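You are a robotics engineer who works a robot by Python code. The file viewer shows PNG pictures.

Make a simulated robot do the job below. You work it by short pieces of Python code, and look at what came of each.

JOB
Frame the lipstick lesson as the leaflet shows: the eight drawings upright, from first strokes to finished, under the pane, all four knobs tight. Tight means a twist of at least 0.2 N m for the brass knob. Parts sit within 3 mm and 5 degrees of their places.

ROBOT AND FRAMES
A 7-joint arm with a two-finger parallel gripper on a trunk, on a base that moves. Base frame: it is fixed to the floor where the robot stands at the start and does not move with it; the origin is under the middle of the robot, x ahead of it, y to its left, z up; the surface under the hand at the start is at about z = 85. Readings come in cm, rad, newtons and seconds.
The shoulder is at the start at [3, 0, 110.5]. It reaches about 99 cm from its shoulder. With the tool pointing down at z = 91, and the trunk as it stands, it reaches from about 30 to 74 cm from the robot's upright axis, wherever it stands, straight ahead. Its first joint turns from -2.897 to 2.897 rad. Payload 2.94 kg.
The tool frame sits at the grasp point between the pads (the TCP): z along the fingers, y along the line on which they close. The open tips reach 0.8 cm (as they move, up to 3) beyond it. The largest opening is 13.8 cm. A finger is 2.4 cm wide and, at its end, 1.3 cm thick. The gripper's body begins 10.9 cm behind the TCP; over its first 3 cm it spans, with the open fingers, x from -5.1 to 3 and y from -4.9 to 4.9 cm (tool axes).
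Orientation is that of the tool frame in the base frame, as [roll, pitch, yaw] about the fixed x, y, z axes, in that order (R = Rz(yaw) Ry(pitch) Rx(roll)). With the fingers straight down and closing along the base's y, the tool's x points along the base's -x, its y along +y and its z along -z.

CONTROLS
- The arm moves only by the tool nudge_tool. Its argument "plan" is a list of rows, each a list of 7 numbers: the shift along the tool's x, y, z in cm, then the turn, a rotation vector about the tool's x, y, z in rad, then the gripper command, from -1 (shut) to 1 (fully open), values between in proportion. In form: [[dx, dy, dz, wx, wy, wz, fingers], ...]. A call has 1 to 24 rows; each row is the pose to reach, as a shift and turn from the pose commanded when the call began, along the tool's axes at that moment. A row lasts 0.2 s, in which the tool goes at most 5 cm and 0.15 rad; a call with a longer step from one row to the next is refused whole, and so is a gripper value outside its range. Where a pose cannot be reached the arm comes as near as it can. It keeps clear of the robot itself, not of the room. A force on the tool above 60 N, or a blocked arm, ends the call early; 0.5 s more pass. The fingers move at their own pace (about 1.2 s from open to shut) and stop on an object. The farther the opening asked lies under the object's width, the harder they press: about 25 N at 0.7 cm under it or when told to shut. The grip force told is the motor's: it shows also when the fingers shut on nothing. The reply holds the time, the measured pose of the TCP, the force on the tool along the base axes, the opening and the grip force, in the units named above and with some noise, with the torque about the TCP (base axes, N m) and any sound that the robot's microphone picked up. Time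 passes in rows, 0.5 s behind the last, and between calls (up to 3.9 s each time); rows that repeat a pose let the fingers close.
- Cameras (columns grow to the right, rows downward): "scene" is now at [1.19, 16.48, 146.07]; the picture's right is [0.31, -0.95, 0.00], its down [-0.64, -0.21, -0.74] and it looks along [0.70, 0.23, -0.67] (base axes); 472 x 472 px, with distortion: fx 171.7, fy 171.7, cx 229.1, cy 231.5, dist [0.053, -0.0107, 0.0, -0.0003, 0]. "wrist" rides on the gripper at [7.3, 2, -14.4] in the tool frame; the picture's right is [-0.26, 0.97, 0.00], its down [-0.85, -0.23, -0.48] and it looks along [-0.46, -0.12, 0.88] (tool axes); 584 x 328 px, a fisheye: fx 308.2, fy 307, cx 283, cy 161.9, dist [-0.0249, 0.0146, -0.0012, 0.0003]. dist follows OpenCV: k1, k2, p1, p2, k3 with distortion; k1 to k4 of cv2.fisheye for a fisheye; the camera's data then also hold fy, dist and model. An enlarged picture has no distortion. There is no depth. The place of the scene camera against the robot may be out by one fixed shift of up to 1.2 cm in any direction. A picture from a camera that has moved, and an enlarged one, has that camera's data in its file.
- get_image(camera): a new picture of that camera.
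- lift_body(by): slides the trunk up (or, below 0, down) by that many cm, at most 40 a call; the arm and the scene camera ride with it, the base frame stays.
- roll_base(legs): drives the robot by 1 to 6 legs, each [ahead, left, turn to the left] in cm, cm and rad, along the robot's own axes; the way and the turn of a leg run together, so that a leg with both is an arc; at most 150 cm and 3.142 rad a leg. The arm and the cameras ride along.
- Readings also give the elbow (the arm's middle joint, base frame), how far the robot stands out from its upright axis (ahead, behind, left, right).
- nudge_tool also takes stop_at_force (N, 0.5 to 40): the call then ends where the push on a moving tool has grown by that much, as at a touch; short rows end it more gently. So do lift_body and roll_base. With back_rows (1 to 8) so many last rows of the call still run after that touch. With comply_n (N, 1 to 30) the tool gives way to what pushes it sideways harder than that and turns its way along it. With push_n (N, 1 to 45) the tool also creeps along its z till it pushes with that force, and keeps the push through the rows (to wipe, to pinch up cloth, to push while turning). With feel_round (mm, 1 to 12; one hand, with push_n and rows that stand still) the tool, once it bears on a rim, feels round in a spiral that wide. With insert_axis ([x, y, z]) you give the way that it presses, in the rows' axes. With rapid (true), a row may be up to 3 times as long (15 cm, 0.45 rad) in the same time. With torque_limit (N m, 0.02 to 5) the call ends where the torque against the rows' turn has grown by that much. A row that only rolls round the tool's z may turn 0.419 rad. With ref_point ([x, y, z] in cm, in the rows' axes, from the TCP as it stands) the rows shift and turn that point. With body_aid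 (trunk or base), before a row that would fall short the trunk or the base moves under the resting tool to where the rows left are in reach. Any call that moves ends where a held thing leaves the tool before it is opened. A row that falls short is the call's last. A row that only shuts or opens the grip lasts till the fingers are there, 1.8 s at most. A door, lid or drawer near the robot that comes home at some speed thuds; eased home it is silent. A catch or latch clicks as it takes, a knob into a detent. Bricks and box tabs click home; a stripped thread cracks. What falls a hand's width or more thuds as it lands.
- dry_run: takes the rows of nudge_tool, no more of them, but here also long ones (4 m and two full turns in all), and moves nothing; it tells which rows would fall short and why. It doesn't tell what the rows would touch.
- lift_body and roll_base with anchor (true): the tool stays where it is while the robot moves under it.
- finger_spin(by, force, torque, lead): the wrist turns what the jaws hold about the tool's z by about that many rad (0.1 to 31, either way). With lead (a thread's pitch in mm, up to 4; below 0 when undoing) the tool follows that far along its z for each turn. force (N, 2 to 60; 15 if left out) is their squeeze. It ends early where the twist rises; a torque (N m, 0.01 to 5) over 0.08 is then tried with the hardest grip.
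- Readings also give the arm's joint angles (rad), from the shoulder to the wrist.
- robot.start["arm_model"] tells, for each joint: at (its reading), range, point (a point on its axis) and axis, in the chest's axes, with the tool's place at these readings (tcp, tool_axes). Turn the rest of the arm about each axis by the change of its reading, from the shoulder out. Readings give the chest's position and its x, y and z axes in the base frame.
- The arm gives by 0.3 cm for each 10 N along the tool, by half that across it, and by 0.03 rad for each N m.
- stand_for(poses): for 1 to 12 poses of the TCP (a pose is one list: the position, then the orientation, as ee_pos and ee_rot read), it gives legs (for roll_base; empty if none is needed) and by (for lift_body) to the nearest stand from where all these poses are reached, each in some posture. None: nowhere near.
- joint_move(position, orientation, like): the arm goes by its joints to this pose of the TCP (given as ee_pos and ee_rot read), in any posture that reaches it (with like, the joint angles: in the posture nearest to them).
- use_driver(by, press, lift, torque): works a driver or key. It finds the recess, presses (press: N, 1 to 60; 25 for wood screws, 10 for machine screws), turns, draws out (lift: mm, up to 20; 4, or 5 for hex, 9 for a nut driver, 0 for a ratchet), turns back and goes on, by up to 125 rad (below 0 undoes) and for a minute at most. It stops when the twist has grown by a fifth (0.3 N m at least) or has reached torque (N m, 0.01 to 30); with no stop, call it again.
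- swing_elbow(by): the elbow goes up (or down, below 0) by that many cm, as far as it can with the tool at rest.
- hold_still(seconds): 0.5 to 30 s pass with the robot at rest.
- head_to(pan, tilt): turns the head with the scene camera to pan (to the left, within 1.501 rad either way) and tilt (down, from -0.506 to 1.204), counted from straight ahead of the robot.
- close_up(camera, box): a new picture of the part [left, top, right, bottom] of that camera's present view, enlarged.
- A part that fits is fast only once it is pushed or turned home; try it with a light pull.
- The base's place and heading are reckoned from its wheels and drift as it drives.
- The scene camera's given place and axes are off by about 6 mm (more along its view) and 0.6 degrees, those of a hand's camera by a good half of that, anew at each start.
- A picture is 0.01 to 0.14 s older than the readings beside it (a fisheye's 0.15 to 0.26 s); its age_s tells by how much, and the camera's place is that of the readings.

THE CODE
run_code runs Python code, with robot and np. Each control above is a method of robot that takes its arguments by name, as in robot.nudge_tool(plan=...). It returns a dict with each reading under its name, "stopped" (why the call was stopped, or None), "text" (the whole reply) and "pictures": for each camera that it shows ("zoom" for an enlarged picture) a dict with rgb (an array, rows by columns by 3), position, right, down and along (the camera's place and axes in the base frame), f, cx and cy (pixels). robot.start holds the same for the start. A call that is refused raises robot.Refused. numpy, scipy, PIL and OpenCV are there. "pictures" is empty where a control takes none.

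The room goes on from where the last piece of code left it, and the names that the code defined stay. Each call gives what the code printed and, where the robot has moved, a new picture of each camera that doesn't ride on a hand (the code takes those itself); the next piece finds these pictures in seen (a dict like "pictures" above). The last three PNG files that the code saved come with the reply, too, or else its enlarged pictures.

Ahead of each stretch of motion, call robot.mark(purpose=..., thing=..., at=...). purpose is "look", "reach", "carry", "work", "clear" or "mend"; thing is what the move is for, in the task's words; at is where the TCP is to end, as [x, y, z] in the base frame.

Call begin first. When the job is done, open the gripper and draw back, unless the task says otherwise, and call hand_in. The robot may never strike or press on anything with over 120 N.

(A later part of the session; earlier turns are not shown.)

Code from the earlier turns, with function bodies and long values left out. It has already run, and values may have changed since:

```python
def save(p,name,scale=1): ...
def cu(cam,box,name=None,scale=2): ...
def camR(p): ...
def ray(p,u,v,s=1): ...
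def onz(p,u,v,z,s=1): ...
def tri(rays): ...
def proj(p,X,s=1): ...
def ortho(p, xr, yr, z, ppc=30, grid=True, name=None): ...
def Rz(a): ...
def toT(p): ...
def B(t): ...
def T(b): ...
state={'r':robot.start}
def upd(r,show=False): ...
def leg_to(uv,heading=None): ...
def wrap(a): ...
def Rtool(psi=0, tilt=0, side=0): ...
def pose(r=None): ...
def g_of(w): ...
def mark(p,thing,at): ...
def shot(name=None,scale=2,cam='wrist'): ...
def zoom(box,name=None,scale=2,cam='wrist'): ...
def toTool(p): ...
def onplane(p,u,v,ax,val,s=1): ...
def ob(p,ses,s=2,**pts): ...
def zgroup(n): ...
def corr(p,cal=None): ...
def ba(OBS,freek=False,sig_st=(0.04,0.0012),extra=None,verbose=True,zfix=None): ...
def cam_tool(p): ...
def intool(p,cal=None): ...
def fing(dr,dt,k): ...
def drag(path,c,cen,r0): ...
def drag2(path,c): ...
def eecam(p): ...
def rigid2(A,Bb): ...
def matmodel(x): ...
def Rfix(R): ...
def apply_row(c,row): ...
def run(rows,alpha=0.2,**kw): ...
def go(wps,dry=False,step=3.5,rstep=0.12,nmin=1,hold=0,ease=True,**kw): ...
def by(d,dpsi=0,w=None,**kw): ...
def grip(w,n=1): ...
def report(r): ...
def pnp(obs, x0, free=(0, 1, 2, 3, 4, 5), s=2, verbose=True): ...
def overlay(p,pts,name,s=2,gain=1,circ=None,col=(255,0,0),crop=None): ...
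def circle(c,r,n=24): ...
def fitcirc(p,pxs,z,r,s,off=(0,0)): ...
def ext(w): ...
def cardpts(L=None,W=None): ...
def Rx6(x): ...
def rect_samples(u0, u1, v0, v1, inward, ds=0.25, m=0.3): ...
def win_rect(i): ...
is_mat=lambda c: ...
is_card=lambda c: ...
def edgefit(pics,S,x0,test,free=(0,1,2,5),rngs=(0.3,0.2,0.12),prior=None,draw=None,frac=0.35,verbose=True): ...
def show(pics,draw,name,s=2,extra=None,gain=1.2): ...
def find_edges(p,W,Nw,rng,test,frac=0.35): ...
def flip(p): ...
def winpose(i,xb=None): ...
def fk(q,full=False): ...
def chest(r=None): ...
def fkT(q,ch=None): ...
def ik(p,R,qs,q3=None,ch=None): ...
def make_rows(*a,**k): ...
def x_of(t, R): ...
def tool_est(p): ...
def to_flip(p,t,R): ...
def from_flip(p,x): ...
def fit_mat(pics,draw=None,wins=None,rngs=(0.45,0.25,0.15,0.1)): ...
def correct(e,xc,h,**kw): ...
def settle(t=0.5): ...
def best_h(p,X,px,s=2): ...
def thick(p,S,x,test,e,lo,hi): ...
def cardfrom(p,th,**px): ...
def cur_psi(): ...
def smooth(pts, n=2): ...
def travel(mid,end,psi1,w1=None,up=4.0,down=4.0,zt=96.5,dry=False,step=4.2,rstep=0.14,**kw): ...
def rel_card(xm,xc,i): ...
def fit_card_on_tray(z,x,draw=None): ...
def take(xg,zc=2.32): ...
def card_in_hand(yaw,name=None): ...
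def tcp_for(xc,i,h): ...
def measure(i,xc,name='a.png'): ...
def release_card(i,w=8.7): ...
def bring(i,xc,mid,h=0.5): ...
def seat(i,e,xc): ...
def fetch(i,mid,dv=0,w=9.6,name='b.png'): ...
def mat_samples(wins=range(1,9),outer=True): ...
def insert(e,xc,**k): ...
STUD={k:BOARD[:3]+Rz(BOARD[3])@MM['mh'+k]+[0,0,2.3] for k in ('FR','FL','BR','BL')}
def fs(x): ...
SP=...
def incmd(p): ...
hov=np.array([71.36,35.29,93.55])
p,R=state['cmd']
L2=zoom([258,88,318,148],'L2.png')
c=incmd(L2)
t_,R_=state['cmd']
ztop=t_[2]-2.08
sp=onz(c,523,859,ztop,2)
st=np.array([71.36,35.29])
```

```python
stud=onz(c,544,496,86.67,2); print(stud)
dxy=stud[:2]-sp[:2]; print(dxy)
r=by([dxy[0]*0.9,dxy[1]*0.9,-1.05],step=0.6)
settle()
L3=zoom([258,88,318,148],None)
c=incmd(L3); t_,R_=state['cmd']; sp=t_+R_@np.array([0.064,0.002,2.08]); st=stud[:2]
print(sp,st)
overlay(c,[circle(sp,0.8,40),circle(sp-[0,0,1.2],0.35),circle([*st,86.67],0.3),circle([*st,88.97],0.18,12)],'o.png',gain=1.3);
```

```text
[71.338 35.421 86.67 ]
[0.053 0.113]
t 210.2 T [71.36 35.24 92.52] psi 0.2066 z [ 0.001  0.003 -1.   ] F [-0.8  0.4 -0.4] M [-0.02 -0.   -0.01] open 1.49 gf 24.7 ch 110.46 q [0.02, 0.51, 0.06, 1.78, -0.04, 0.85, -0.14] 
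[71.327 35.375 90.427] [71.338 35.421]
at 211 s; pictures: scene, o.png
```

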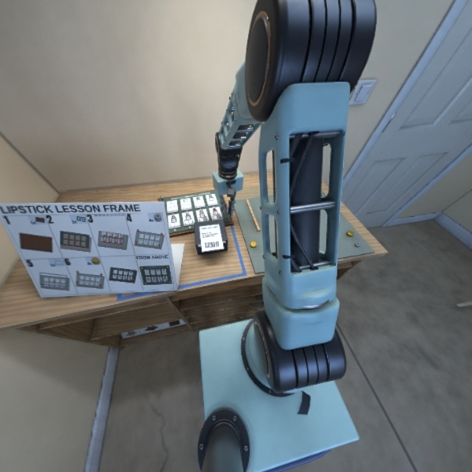

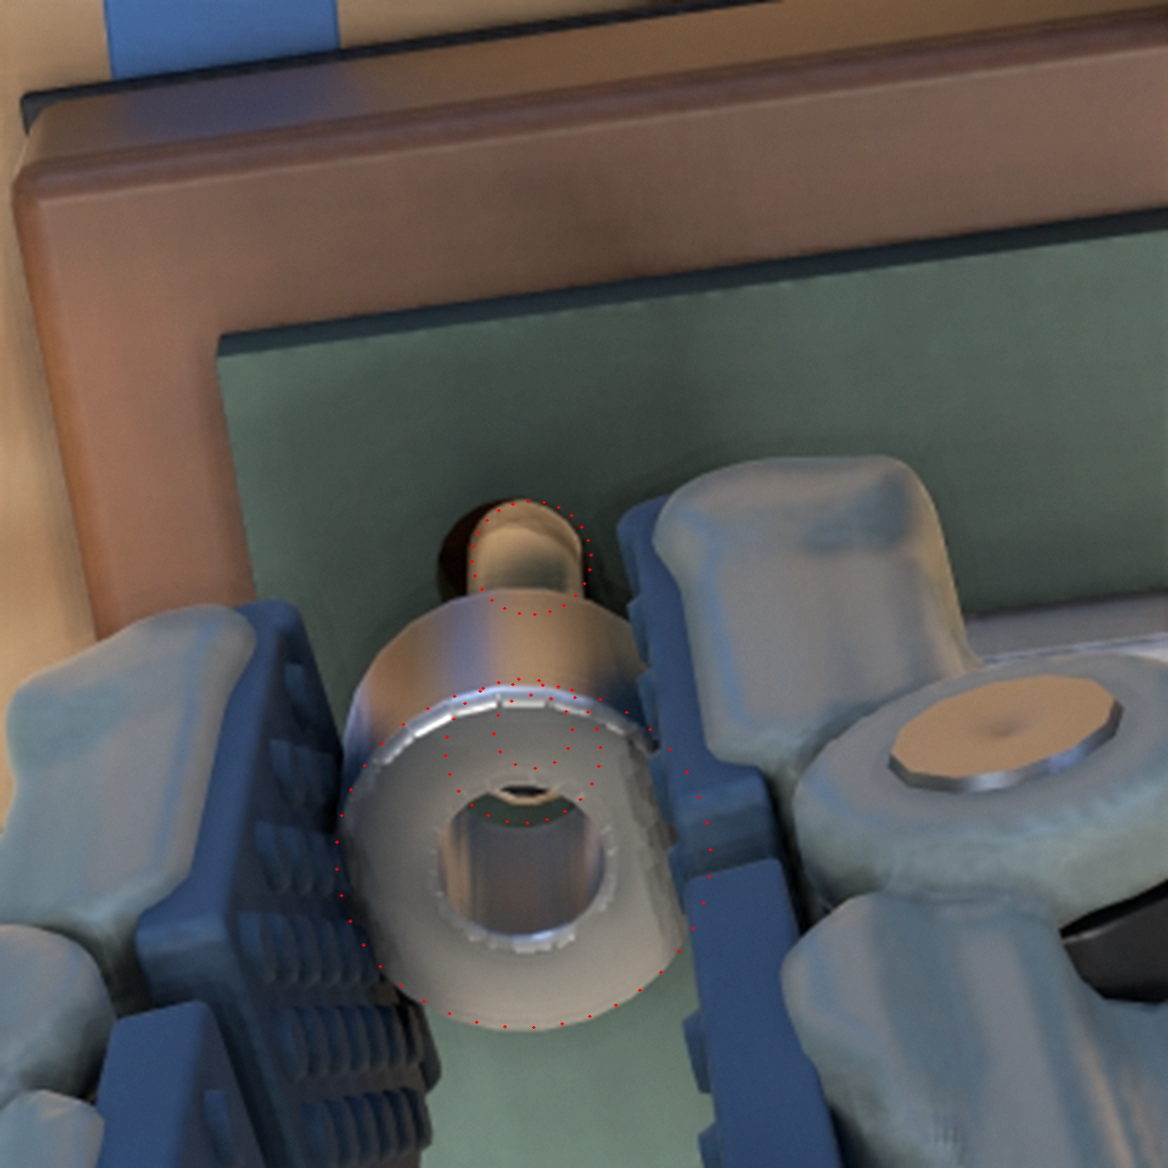

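```python
f=shot('f.png')
c=incmd(f)
uv=proj(c,[[*STUD['FL'][:2],88]])[0]; print(uv)
Z=zoom([uv[0]-16,uv[1]-16,uv[0]+16,uv[1]+16],'z.png')
Z2=zoom([273,108,297,132],'z2.png')
```

```text
[572.142  98.914]
Traceback (most recent call last):
  File "code104", line 4, in <module>
    Z=zoom([uv[0]-16,uv[1]-16,uv[0]+16,uv[1]+16],'z.png')
  File "code15", line 52, in zoom
    p=toT(robot.close_up(camera=cam,box=[int(round(b)) for b in box])['pictures']['zoom']); p['tool']=pose(); p['id']=len(shots); shots.append(p)
          ~~~~~~~~~~~~~~^^^^^^^^^^^^^^^^^^^^^^^^^^^^^^^^^^^^^^^^^^^^^
Refused: 588 is not a number from 0 to 584
at 211 s; pictures: f.png
```

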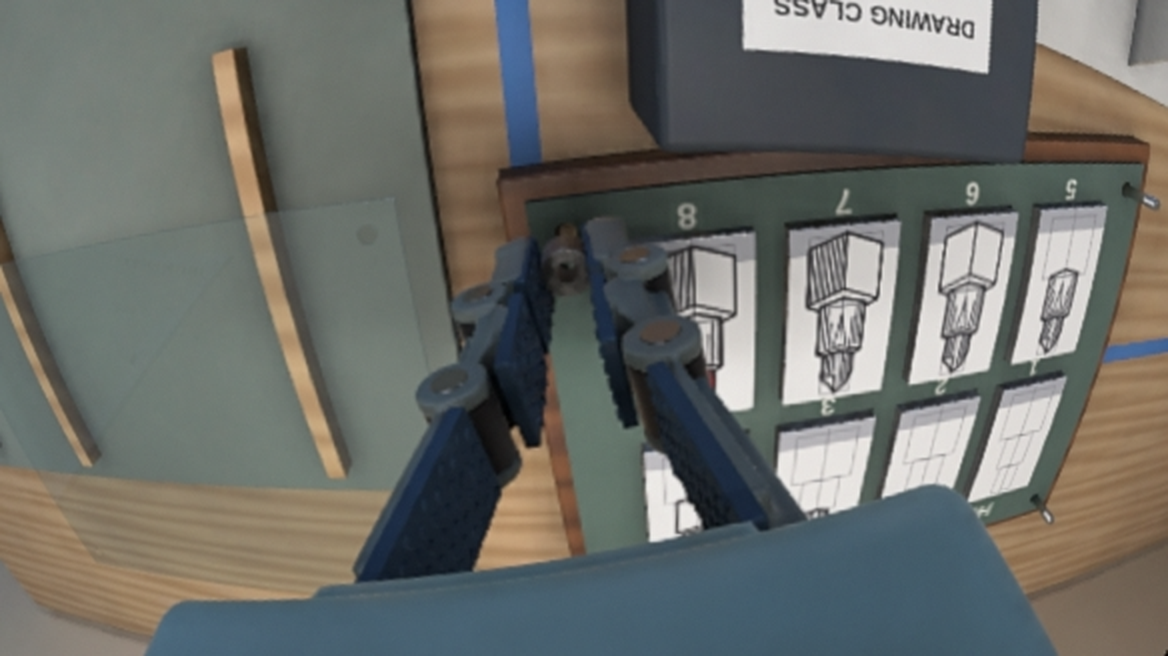

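```python
Z=zoom([552,83,584,115],'z.png')
cz=incmd(Z); sf=STUD['FL'][:2]
overlay(cz,[circle([*sf,86.67],0.3),circle([*sf,88.97],0.18,12),circle([*sf,88.85],0.3)],'o.png');
Z2=zoom([273,108,297,132],'z2.png')
```

```text
at 211 s; pictures: z.png, o.png, z2.png
```

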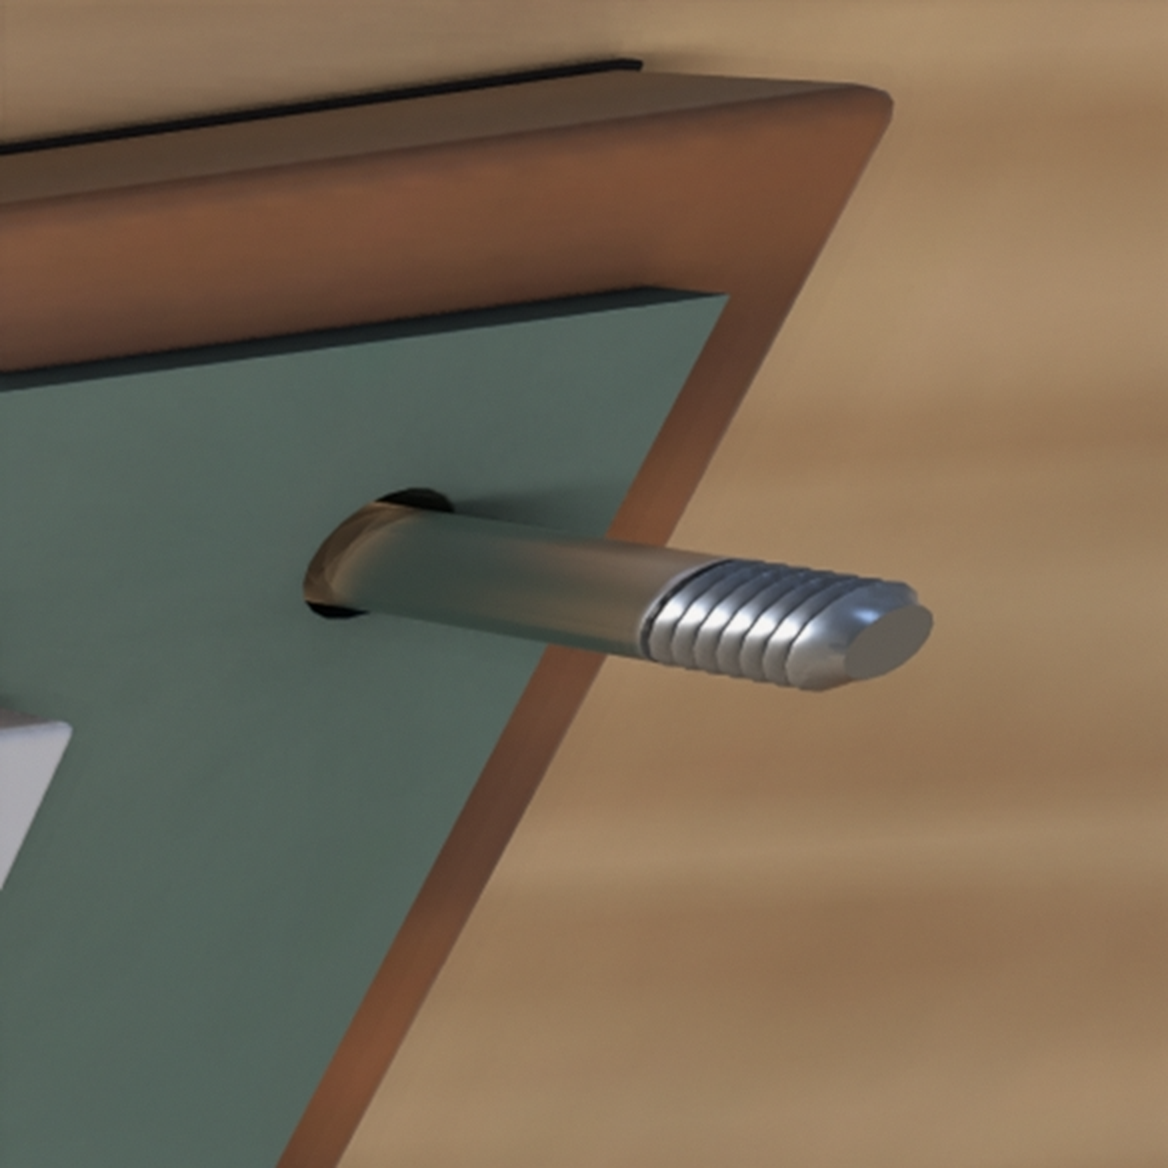

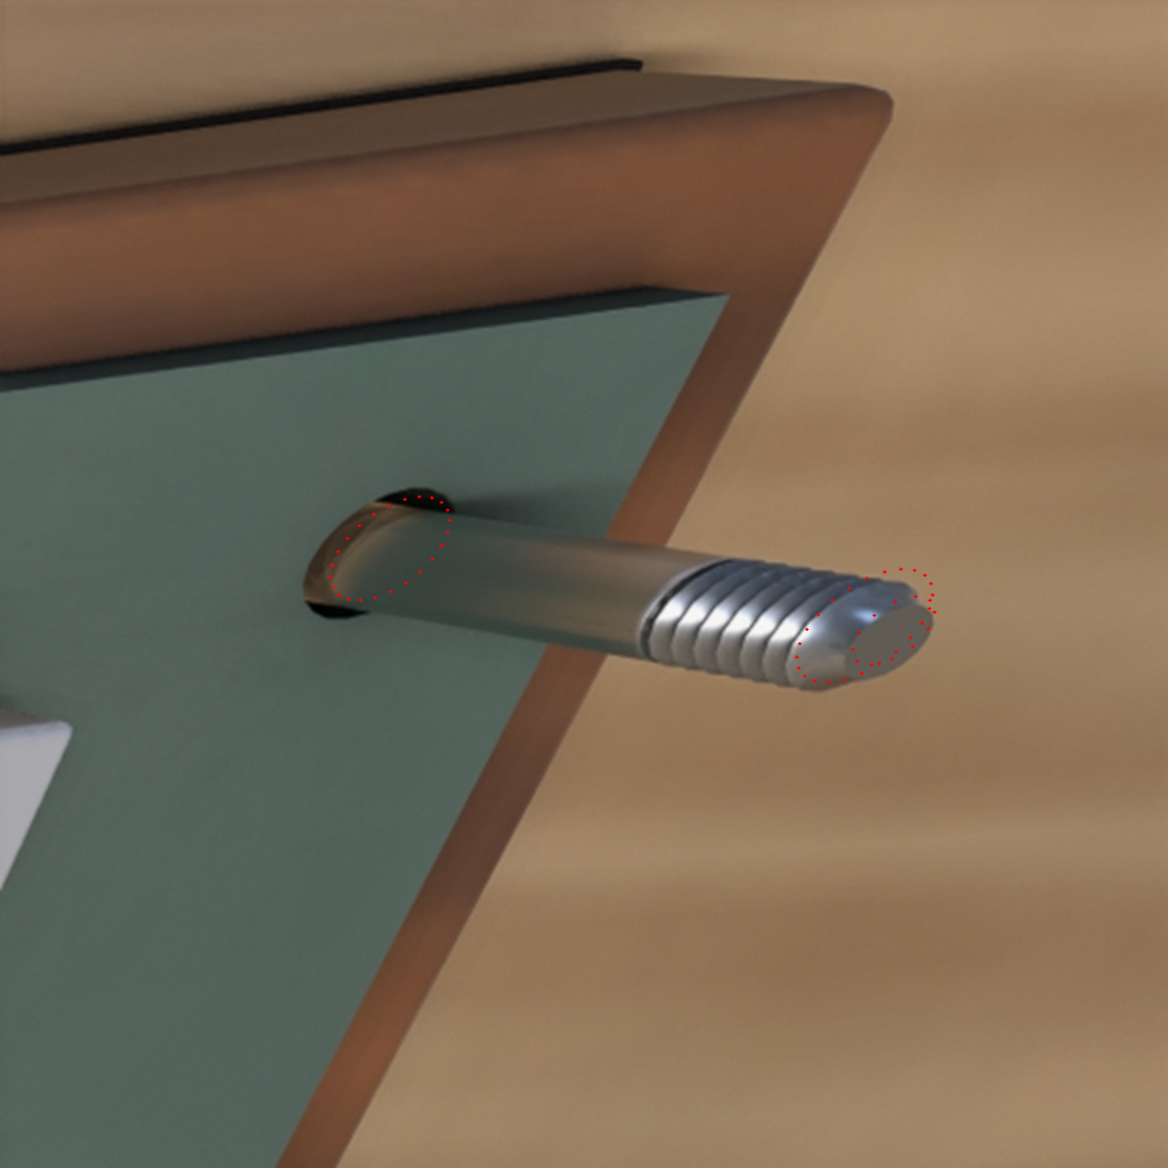

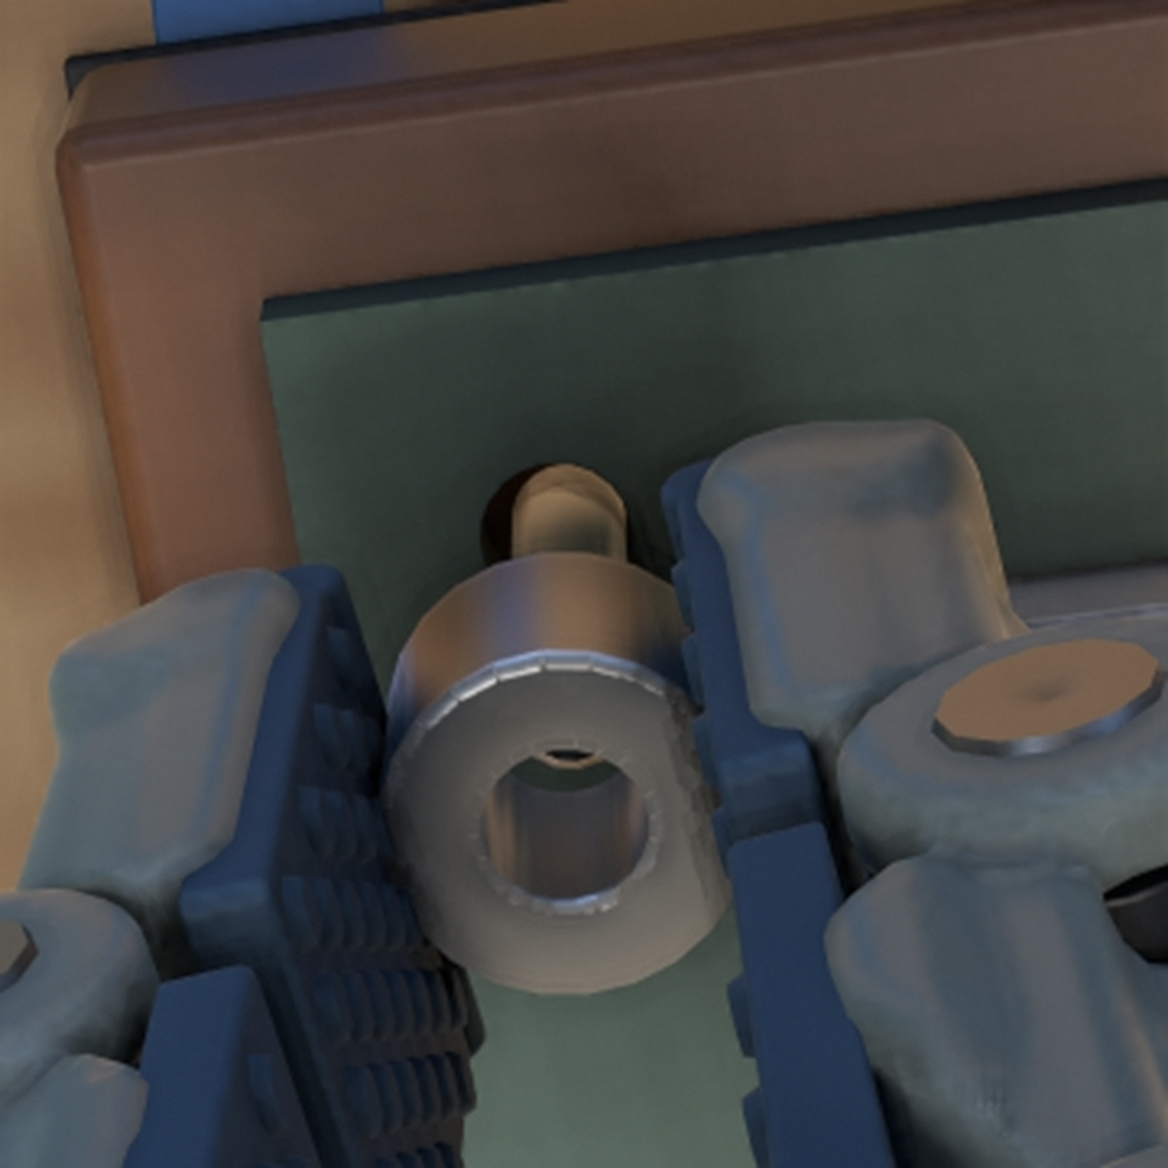

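```python
t_,R_=state['cmd']
d=R_@np.array([-0.09,0.02,0]); p1=t_+d
zf=86.67+3.28
mark('carry','spacer',[p1[0],p1[1],zf])
r=go([(p1+[0,0,-0.1],R_),([p1[0],p1[1],zf-0.05],R_)],step=0.3,ease=False,stop_at_force=2.5)
settle()
L4=zoom([258,88,318,148],'L4.png')
```

```text
t 213.1 T [71.55 35.46 90.23] psi 0.2066 z [ 0.     0.003 -1.   ] F [ 0.5  0.5 -0.4] M [-0.03  0.01 -0.02] open 1.49 gf 24.9 ch 110.45 q [0.02, 0.56, 0.06, 1.79, -0.04, 0.8, -0.14] STOP
   > stopped in row 9: the force on the tool changed by as much as was asked; the commanded pose now lies on the row's line, as far along as the tool got
at 214 s; pictures: scene, L4.png
```

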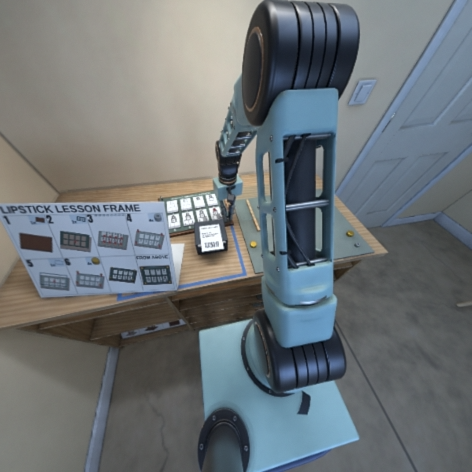

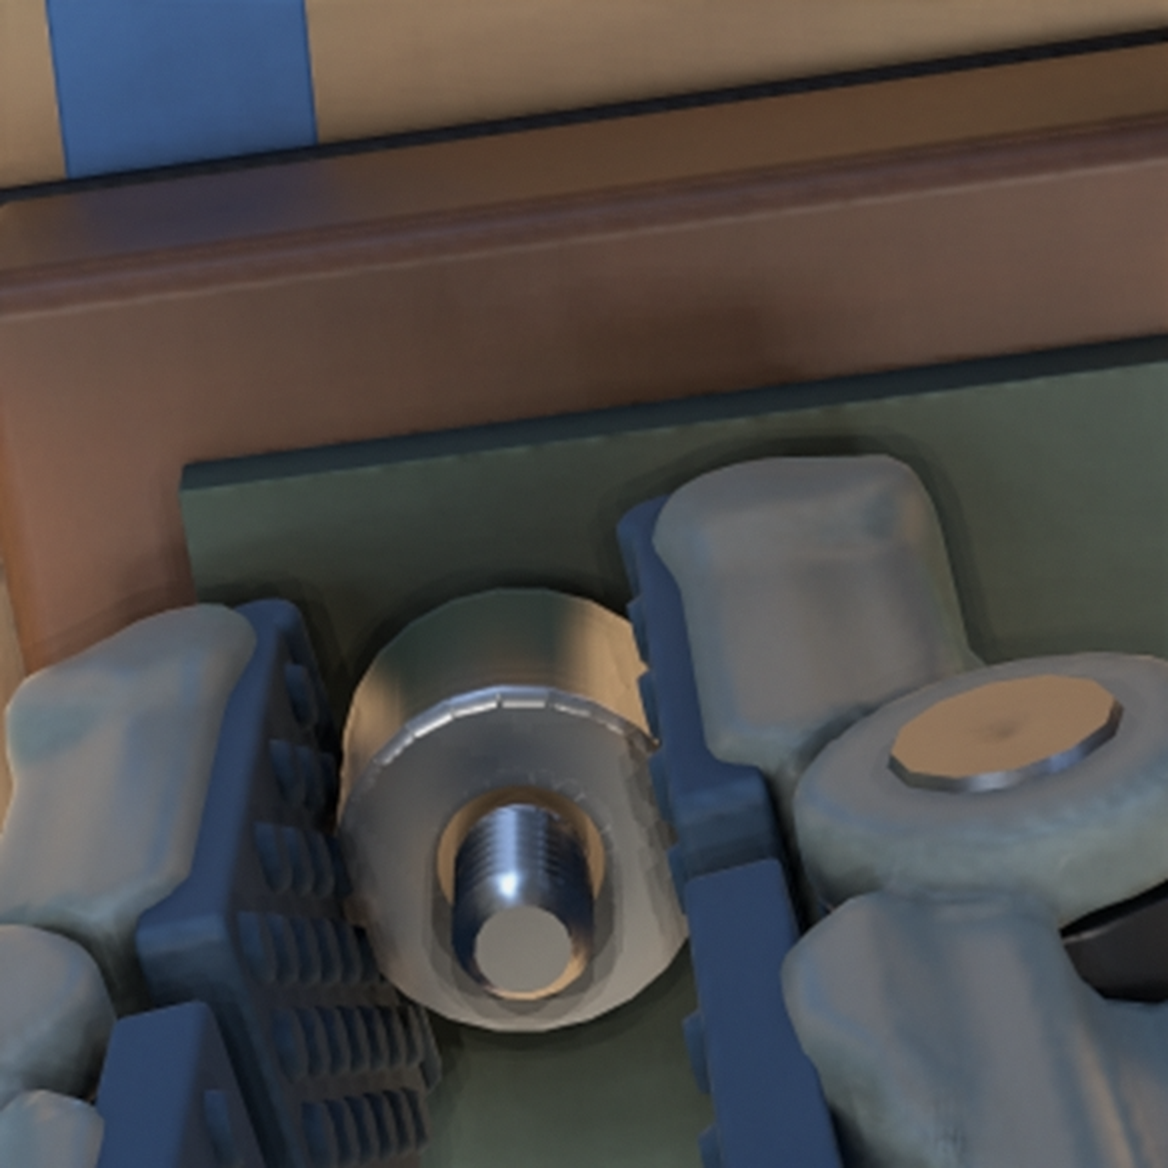

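```python
def sp_pose(xy,psi,tilt,zc=86.18,x=0.3,gap=0.1):
    R=Rtool(psi,tilt); h=3.18*np.cos(tilt)+1.2*np.sin(tilt)+gap-0.6
    z=(h-x*np.sin(tilt))/np.cos(tilt); xi=np.array([x,0,z])
    return np.array([xy[0],xy[1],zc])-R@xi,R,xi
for nm,xy,psi,tl in (('S1',SP[1],-0.57,0.1),('S2',SP[2],-0.68,0.2)):
    tg,R,xi=sp_pose(xy,psi,tl); print(nm,tg,xi)
    go([(tg+[0,0,4],R),(tg,R)],dry=True,step=12,rstep=0.4)
for nm,xy,psi,tl in (('BR',STUD['BR'],0.04,0.1),('BL',STUD['BL'],0.41,0.2)):
    tg,R,xi=sp_pose(xy,psi,tl,zc=87.27); print(nm,tg,xi)
    go([(tg+[0,0,5],R),(tg,R)],dry=True,step=12,rstep=0.4)
```

```text
S1 [82.519 -6.312 88.964] [0.3   0.    2.768]
5 every row is in reach
S2 [ 79.388 -14.829  89.035] [0.3   0.    2.852]
6 every row is in reach
BR [91.709 36.896 90.054] [0.3   0.    2.768]
4 every row is in reach
BL [89.273 64.126 90.125] [0.3   0.    2.852]
5 every row is in reach
at 214 s; pictures: scene
```

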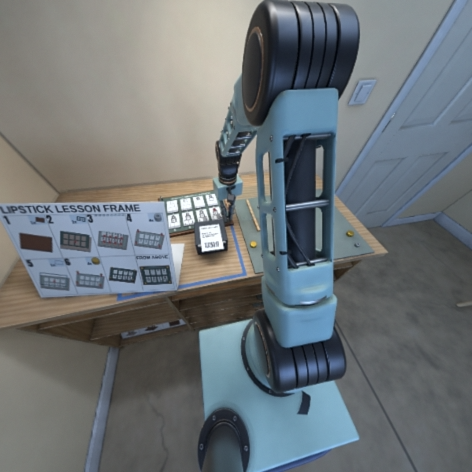

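```python
p,R=state['cmd']
mark('clear','spacer',p+[0,0,3.5])
r=go([(p+[0,0,0.35],R,1.2),(p+[0,0,0.4],R,2.0)],step=0.2,ease=False,nmin=3,hold=1)
L5=zoom([258,88,318,148],'L5.png')
tg,Rs,xi=sp_pose(SP[1],-0.57,0.12)
mark('reach','spacer',tg)
r=go([(p+[0,0,2.6],R,2.0),(p+[0.3,-2,4.2],R,2.2),(tg+[-0.5,3,4.5],Rs,2.6),(tg+[0,0,2.0],Rs,2.6)],step=4.0)
settle()
M1=zoom([230,50,350,170],'M1.png')
```

```text
t 214.5 T [71.5  35.48 90.57] psi 0.2066 z [ 0.001  0.003 -1.   ] F [0.5 1.  0. ] M [-0.   -0.01  0.  ] open 2.06 gf 0.1 ch 110.46 q [0.02, 0.55, 0.06, 1.78, -0.04, 0.81, -0.14] 
t 217.7 T [82.34 -6.39 90.89] psi -0.5684 z [ 0.102 -0.063 -0.993] F [ 0.  -0.2 -0.2] M [-0.01  0.01  0.01] open 2.55 gf 0.0 ch 110.46 q [0.56, 1.14, -0.14, 0.65, 0.14, 1.23, -0.07]
at 218 s; pictures: scene, L5.png, M1.png
```

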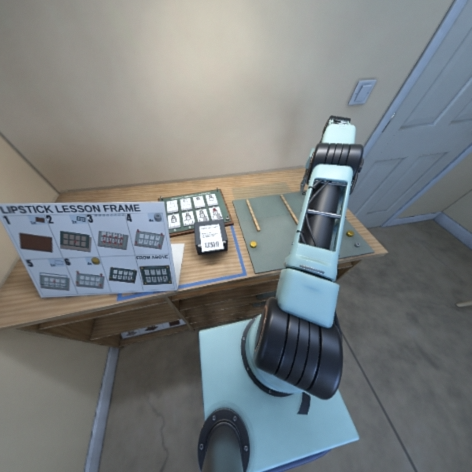

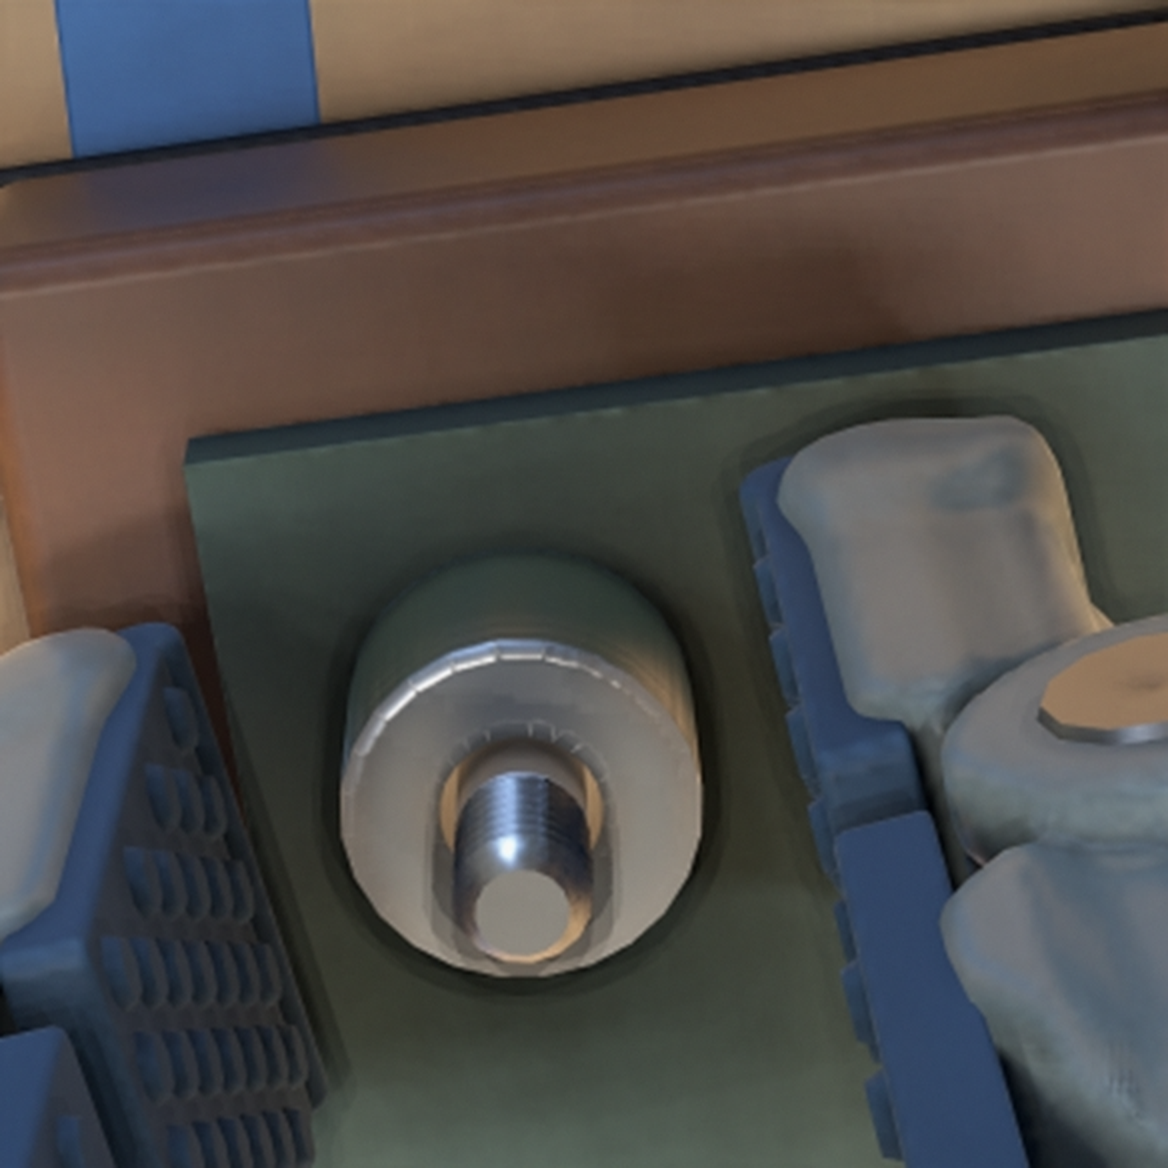

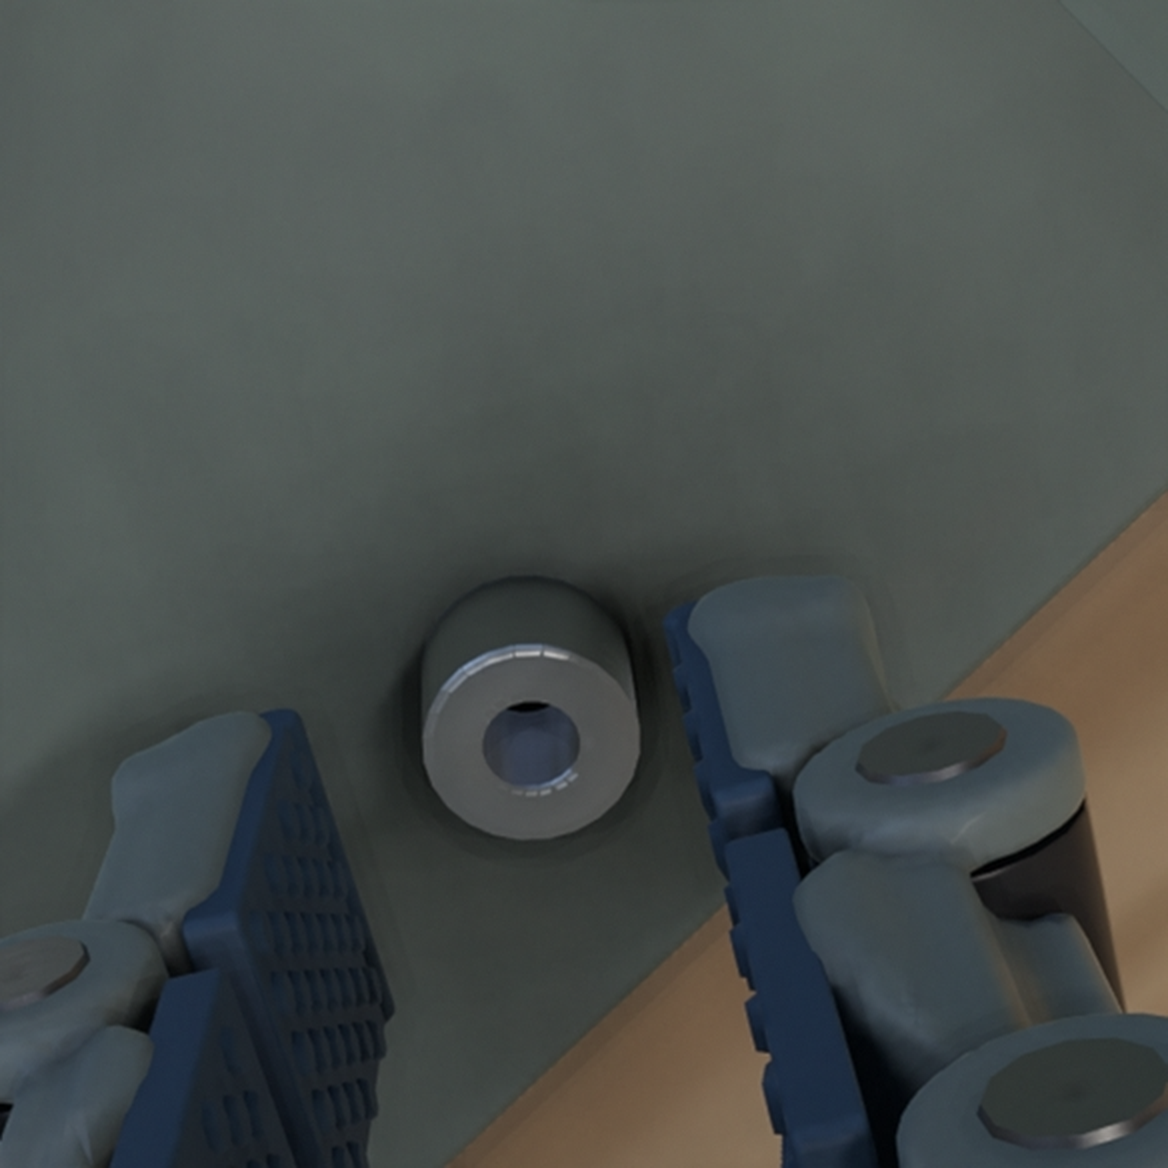

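```python
c=incmd(M1); top=onz(c,531,745,86.78,2); print(top, np.linalg.norm(onz(c,423,745,86.78,2)-onz(c,639,745,86.78,2)))
tg,Rs,xi=sp_pose(top,-0.57,0.12); print(tg)
r=go([(tg+[0,0,1.2],Rs,2.4),(tg,Rs,2.1)],step=0.5,stop_at_force=3)
r=grip(0)
settle()
M2=zoom([258,88,318,148],'M2.png')
```

```text
[82.877 -6.509 86.78 ] 1.5827655814960555
[82.847 -6.49  88.981]
t 220.1 T [82.69 -6.41 88.94] psi -0.5684 z [ 0.102 -0.063 -0.993] F [0.5 0.2 0.1] M [ 0.   -0.03  0.  ] open 2.15 gf 0.0 ch 110.46 q [0.56, 1.19, -0.14, 0.62, 0.14, 1.22, -0.06] 
t 220.7 T [82.69 -6.41 88.95] psi -0.5684 z [ 0.102 -0.063 -0.993] F [ 0.6  0.1 -0.1] M [-0.02 -0.02  0.  ] open 1.46 gf 24.2 ch 110.46 q [0.56, 1.19, -0.14, 0.62, 0.14, 1.22, -0.06] 
   > mean force: [0.29, -0.2, 0.08]
at 221 s; pictures: scene, M2.png
```

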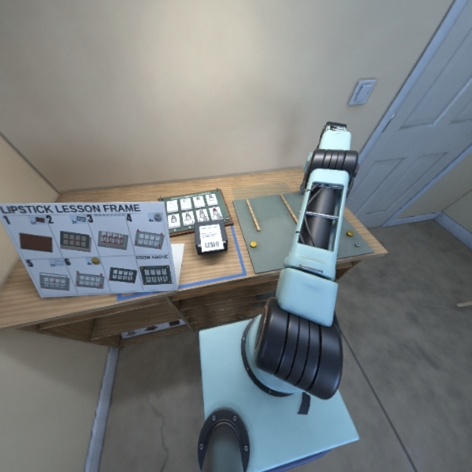

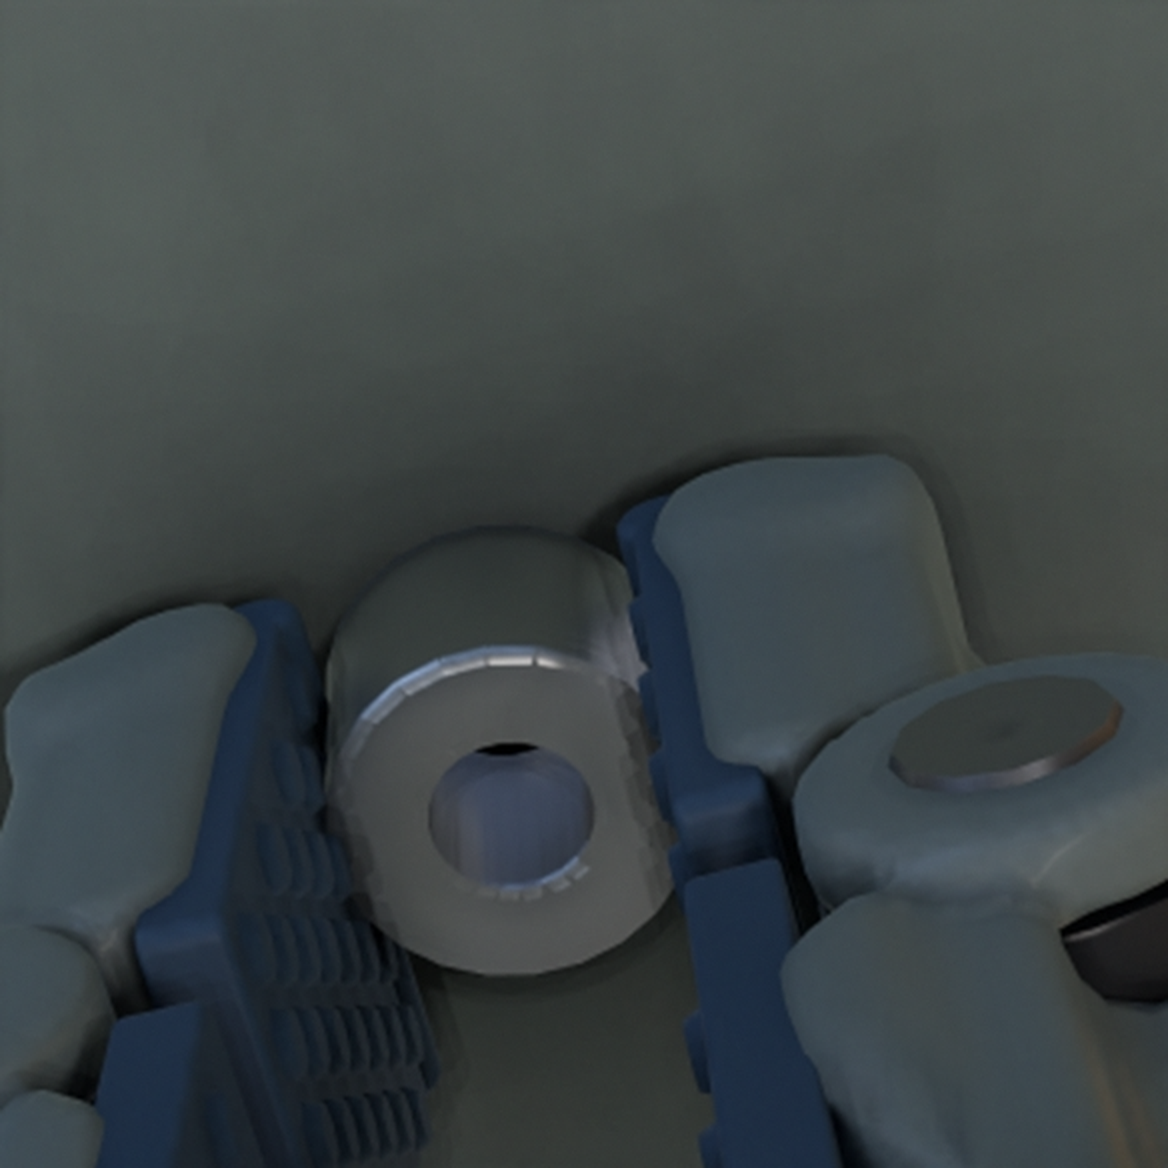

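```python
c=incmd(M2); t_,R_=state['cmd']; top=onz(c,511,814,86.78,2); ti=R_.T@(top-t_); print(ti)
Rb=Rtool(0.04,0.12); st=np.array([91.72,37.0])
hov=np.array([*st,89.03+2.0+1.2])-Rb@ti
mark('carry','spacer',hov-[0,0,4.3])
r=go([(t_+[0,0,0.8],R_),(t_+[0.3,1.5,3.0],R_),(hov+[-1.6,-8,-1.4],Rtool(-0.07,0.12)),(hov+[-0.4,-2,0],Rtool(0.02,0.12)),(hov,Rb)],step=2.1)
settle()
M3=zoom([258,80,318,140],'M3.png')
```

```text
[ 0.238 -0.004  2.179]
t 226.5 T [91.82 36.99 94.34] psi 0.0389 z [ 0.124 -0.001 -0.992] F [0.4 0.2 0.6] M [-0.   -0.01  0.03] open 1.46 gf 24.6 ch 110.46 q [-0.05, 0.98, -0.02, 0.88, 0.01, 1.16, 0.0]
at 227 s; pictures: scene, M3.png
```

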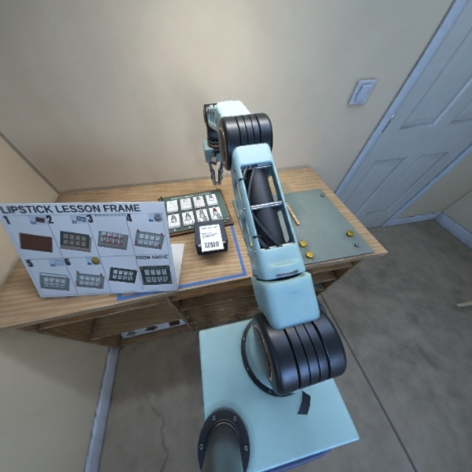

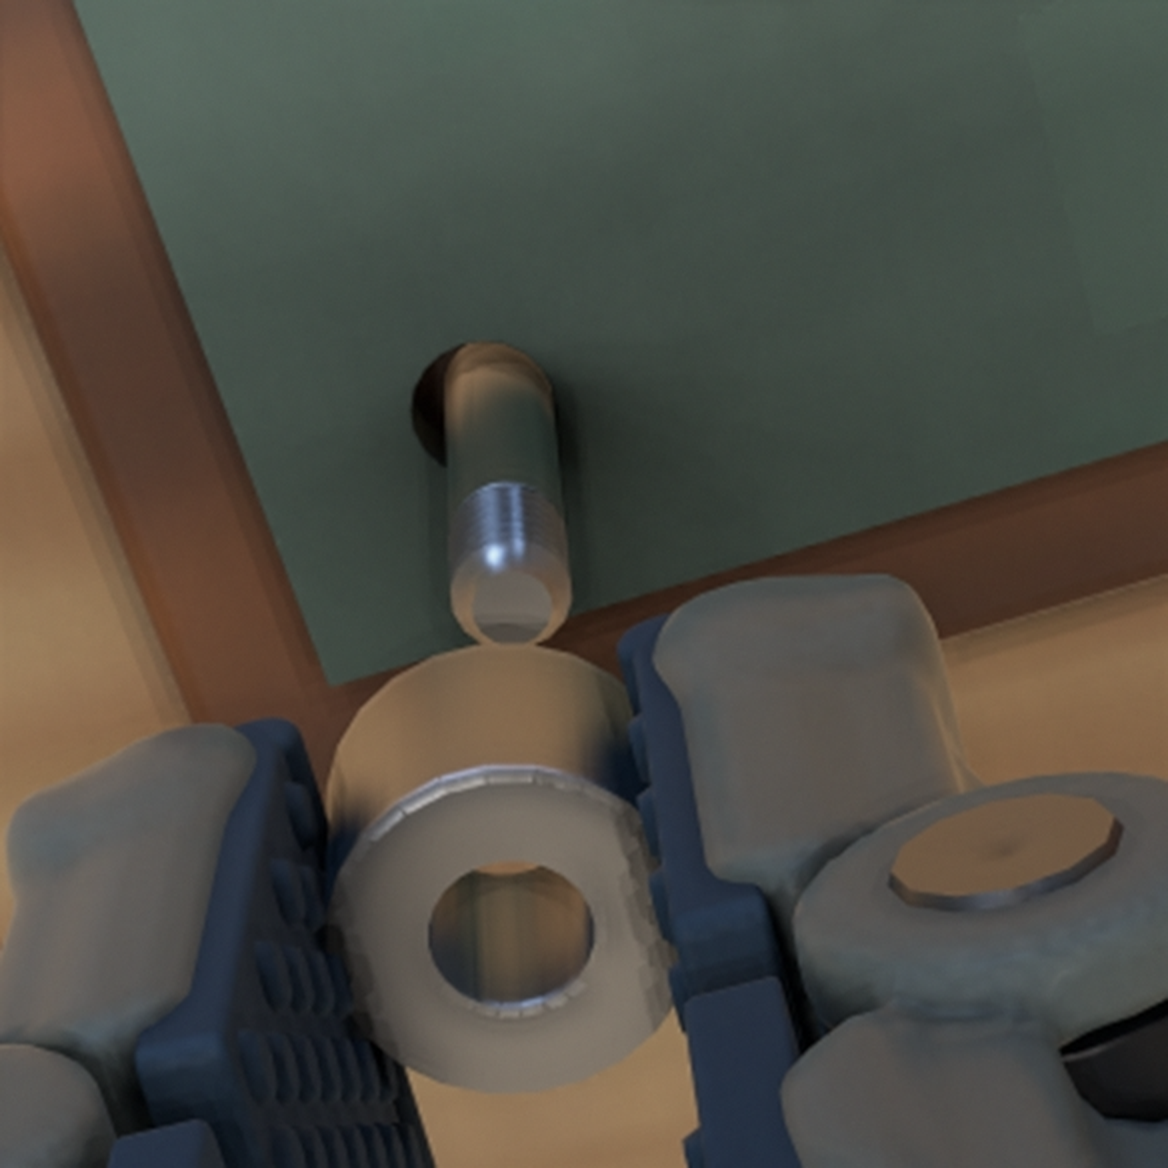

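```python
def sp_off(P,sp_px,st_px,ti,zs=89.03):
    c=incmd(P); t_,R_=state['cmd']; ztop=(t_+R_@ti)[2]
    sp=onz(c,*sp_px,ztop,2); st=onz(c,*st_px,zs,2); print('spacer',sp,'stud',st,'d',st[:2]-sp[:2])
    overlay(c,[circle(sp,0.8,40),circle(sp,0.35),circle(sp-[0,0,1.2],0.8,40),circle([*st[:2],86.67],0.3),circle(st,0.19,12),circle(st-[0,0,0.13],0.3)],'o.png',gain=1.3)
    return sp,st
sp,st=sp_off(M3,(511,932),(511,607),ti)
```

```text
spacer [91.744 36.995 92.214] stud [91.775 37.082 89.03 ] d [0.031 0.086]
at 227 s; pictures: o.png
```

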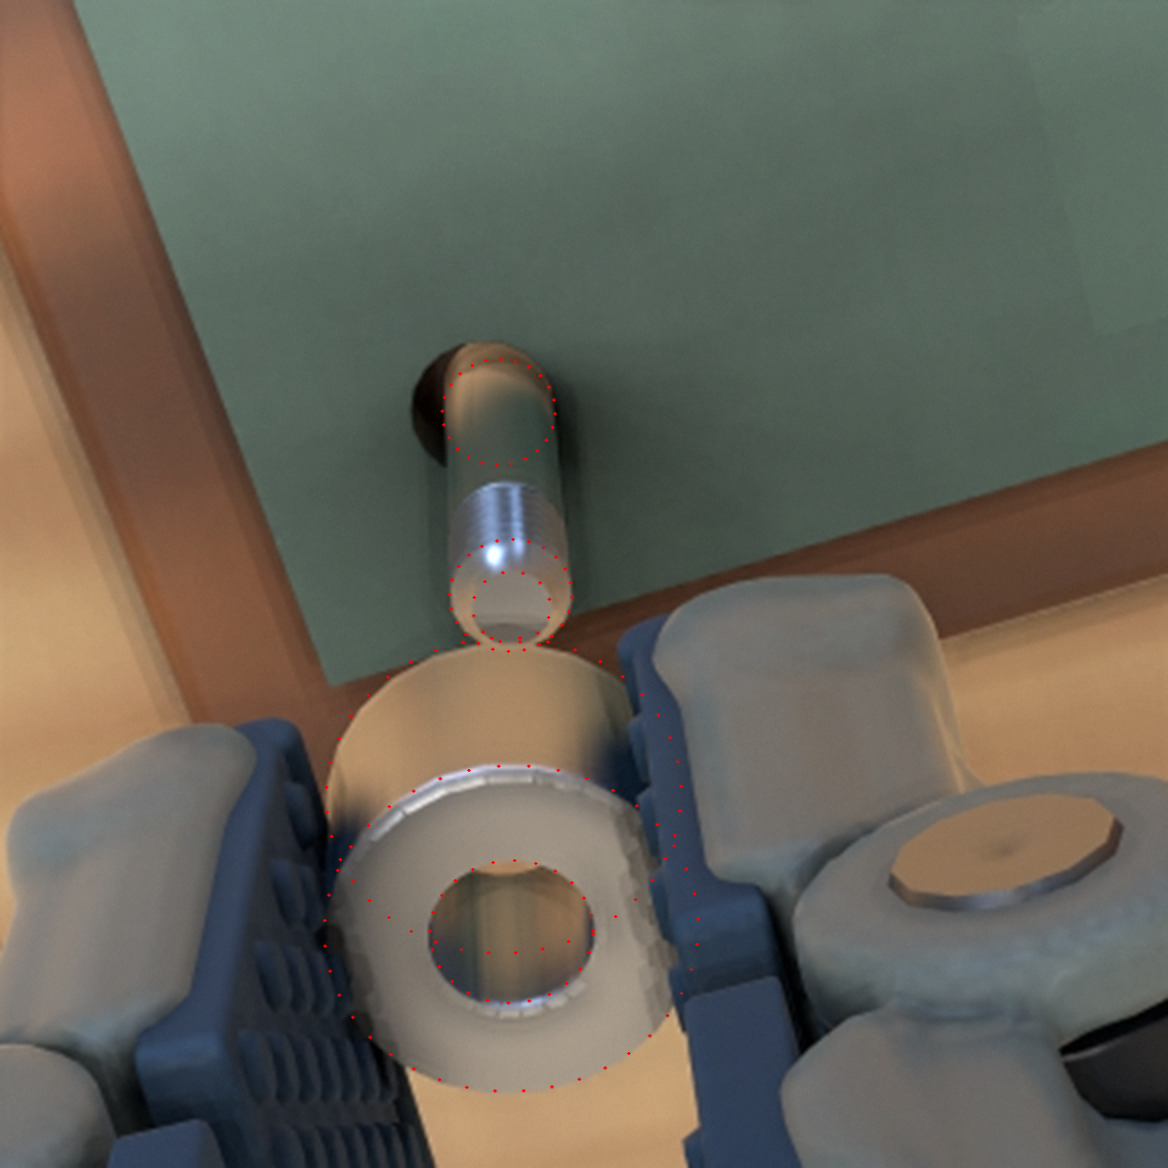

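```python
def sp_down(sp,st,gain=0.9,clear=0.12):
    t_,R_=state['cmd']; d=np.r_[(st[:2]-sp[:2])*gain,0]; p1=t_+d; dz=(86.67+1.2+clear)-sp[2]
    r=go([(p1+[0,0,-0.8],R_),(p1+[0,0,dz],R_)],step=0.4,ease=False,stop_at_force=3)
    print('left',state['cmd'][0][2]-(p1[2]+dz)); return r
r=sp_down(sp,st)
M4=zoom([258,88,318,148],'M4.png')
```

```text
t 229.6 T [91.82 37.01 90.09] psi 0.0378 z [ 0.125 -0.002 -0.992] F [-0.2  0.1 -0.5] M [ 0.01 -0.    0.  ] open 1.46 gf 25.4 ch 110.46 q [-0.05, 1.02, -0.02, 0.92, 0.01, 1.08, 0.0] 
left -0.018293830841201952
at 230 s; pictures: scene, M4.png
```

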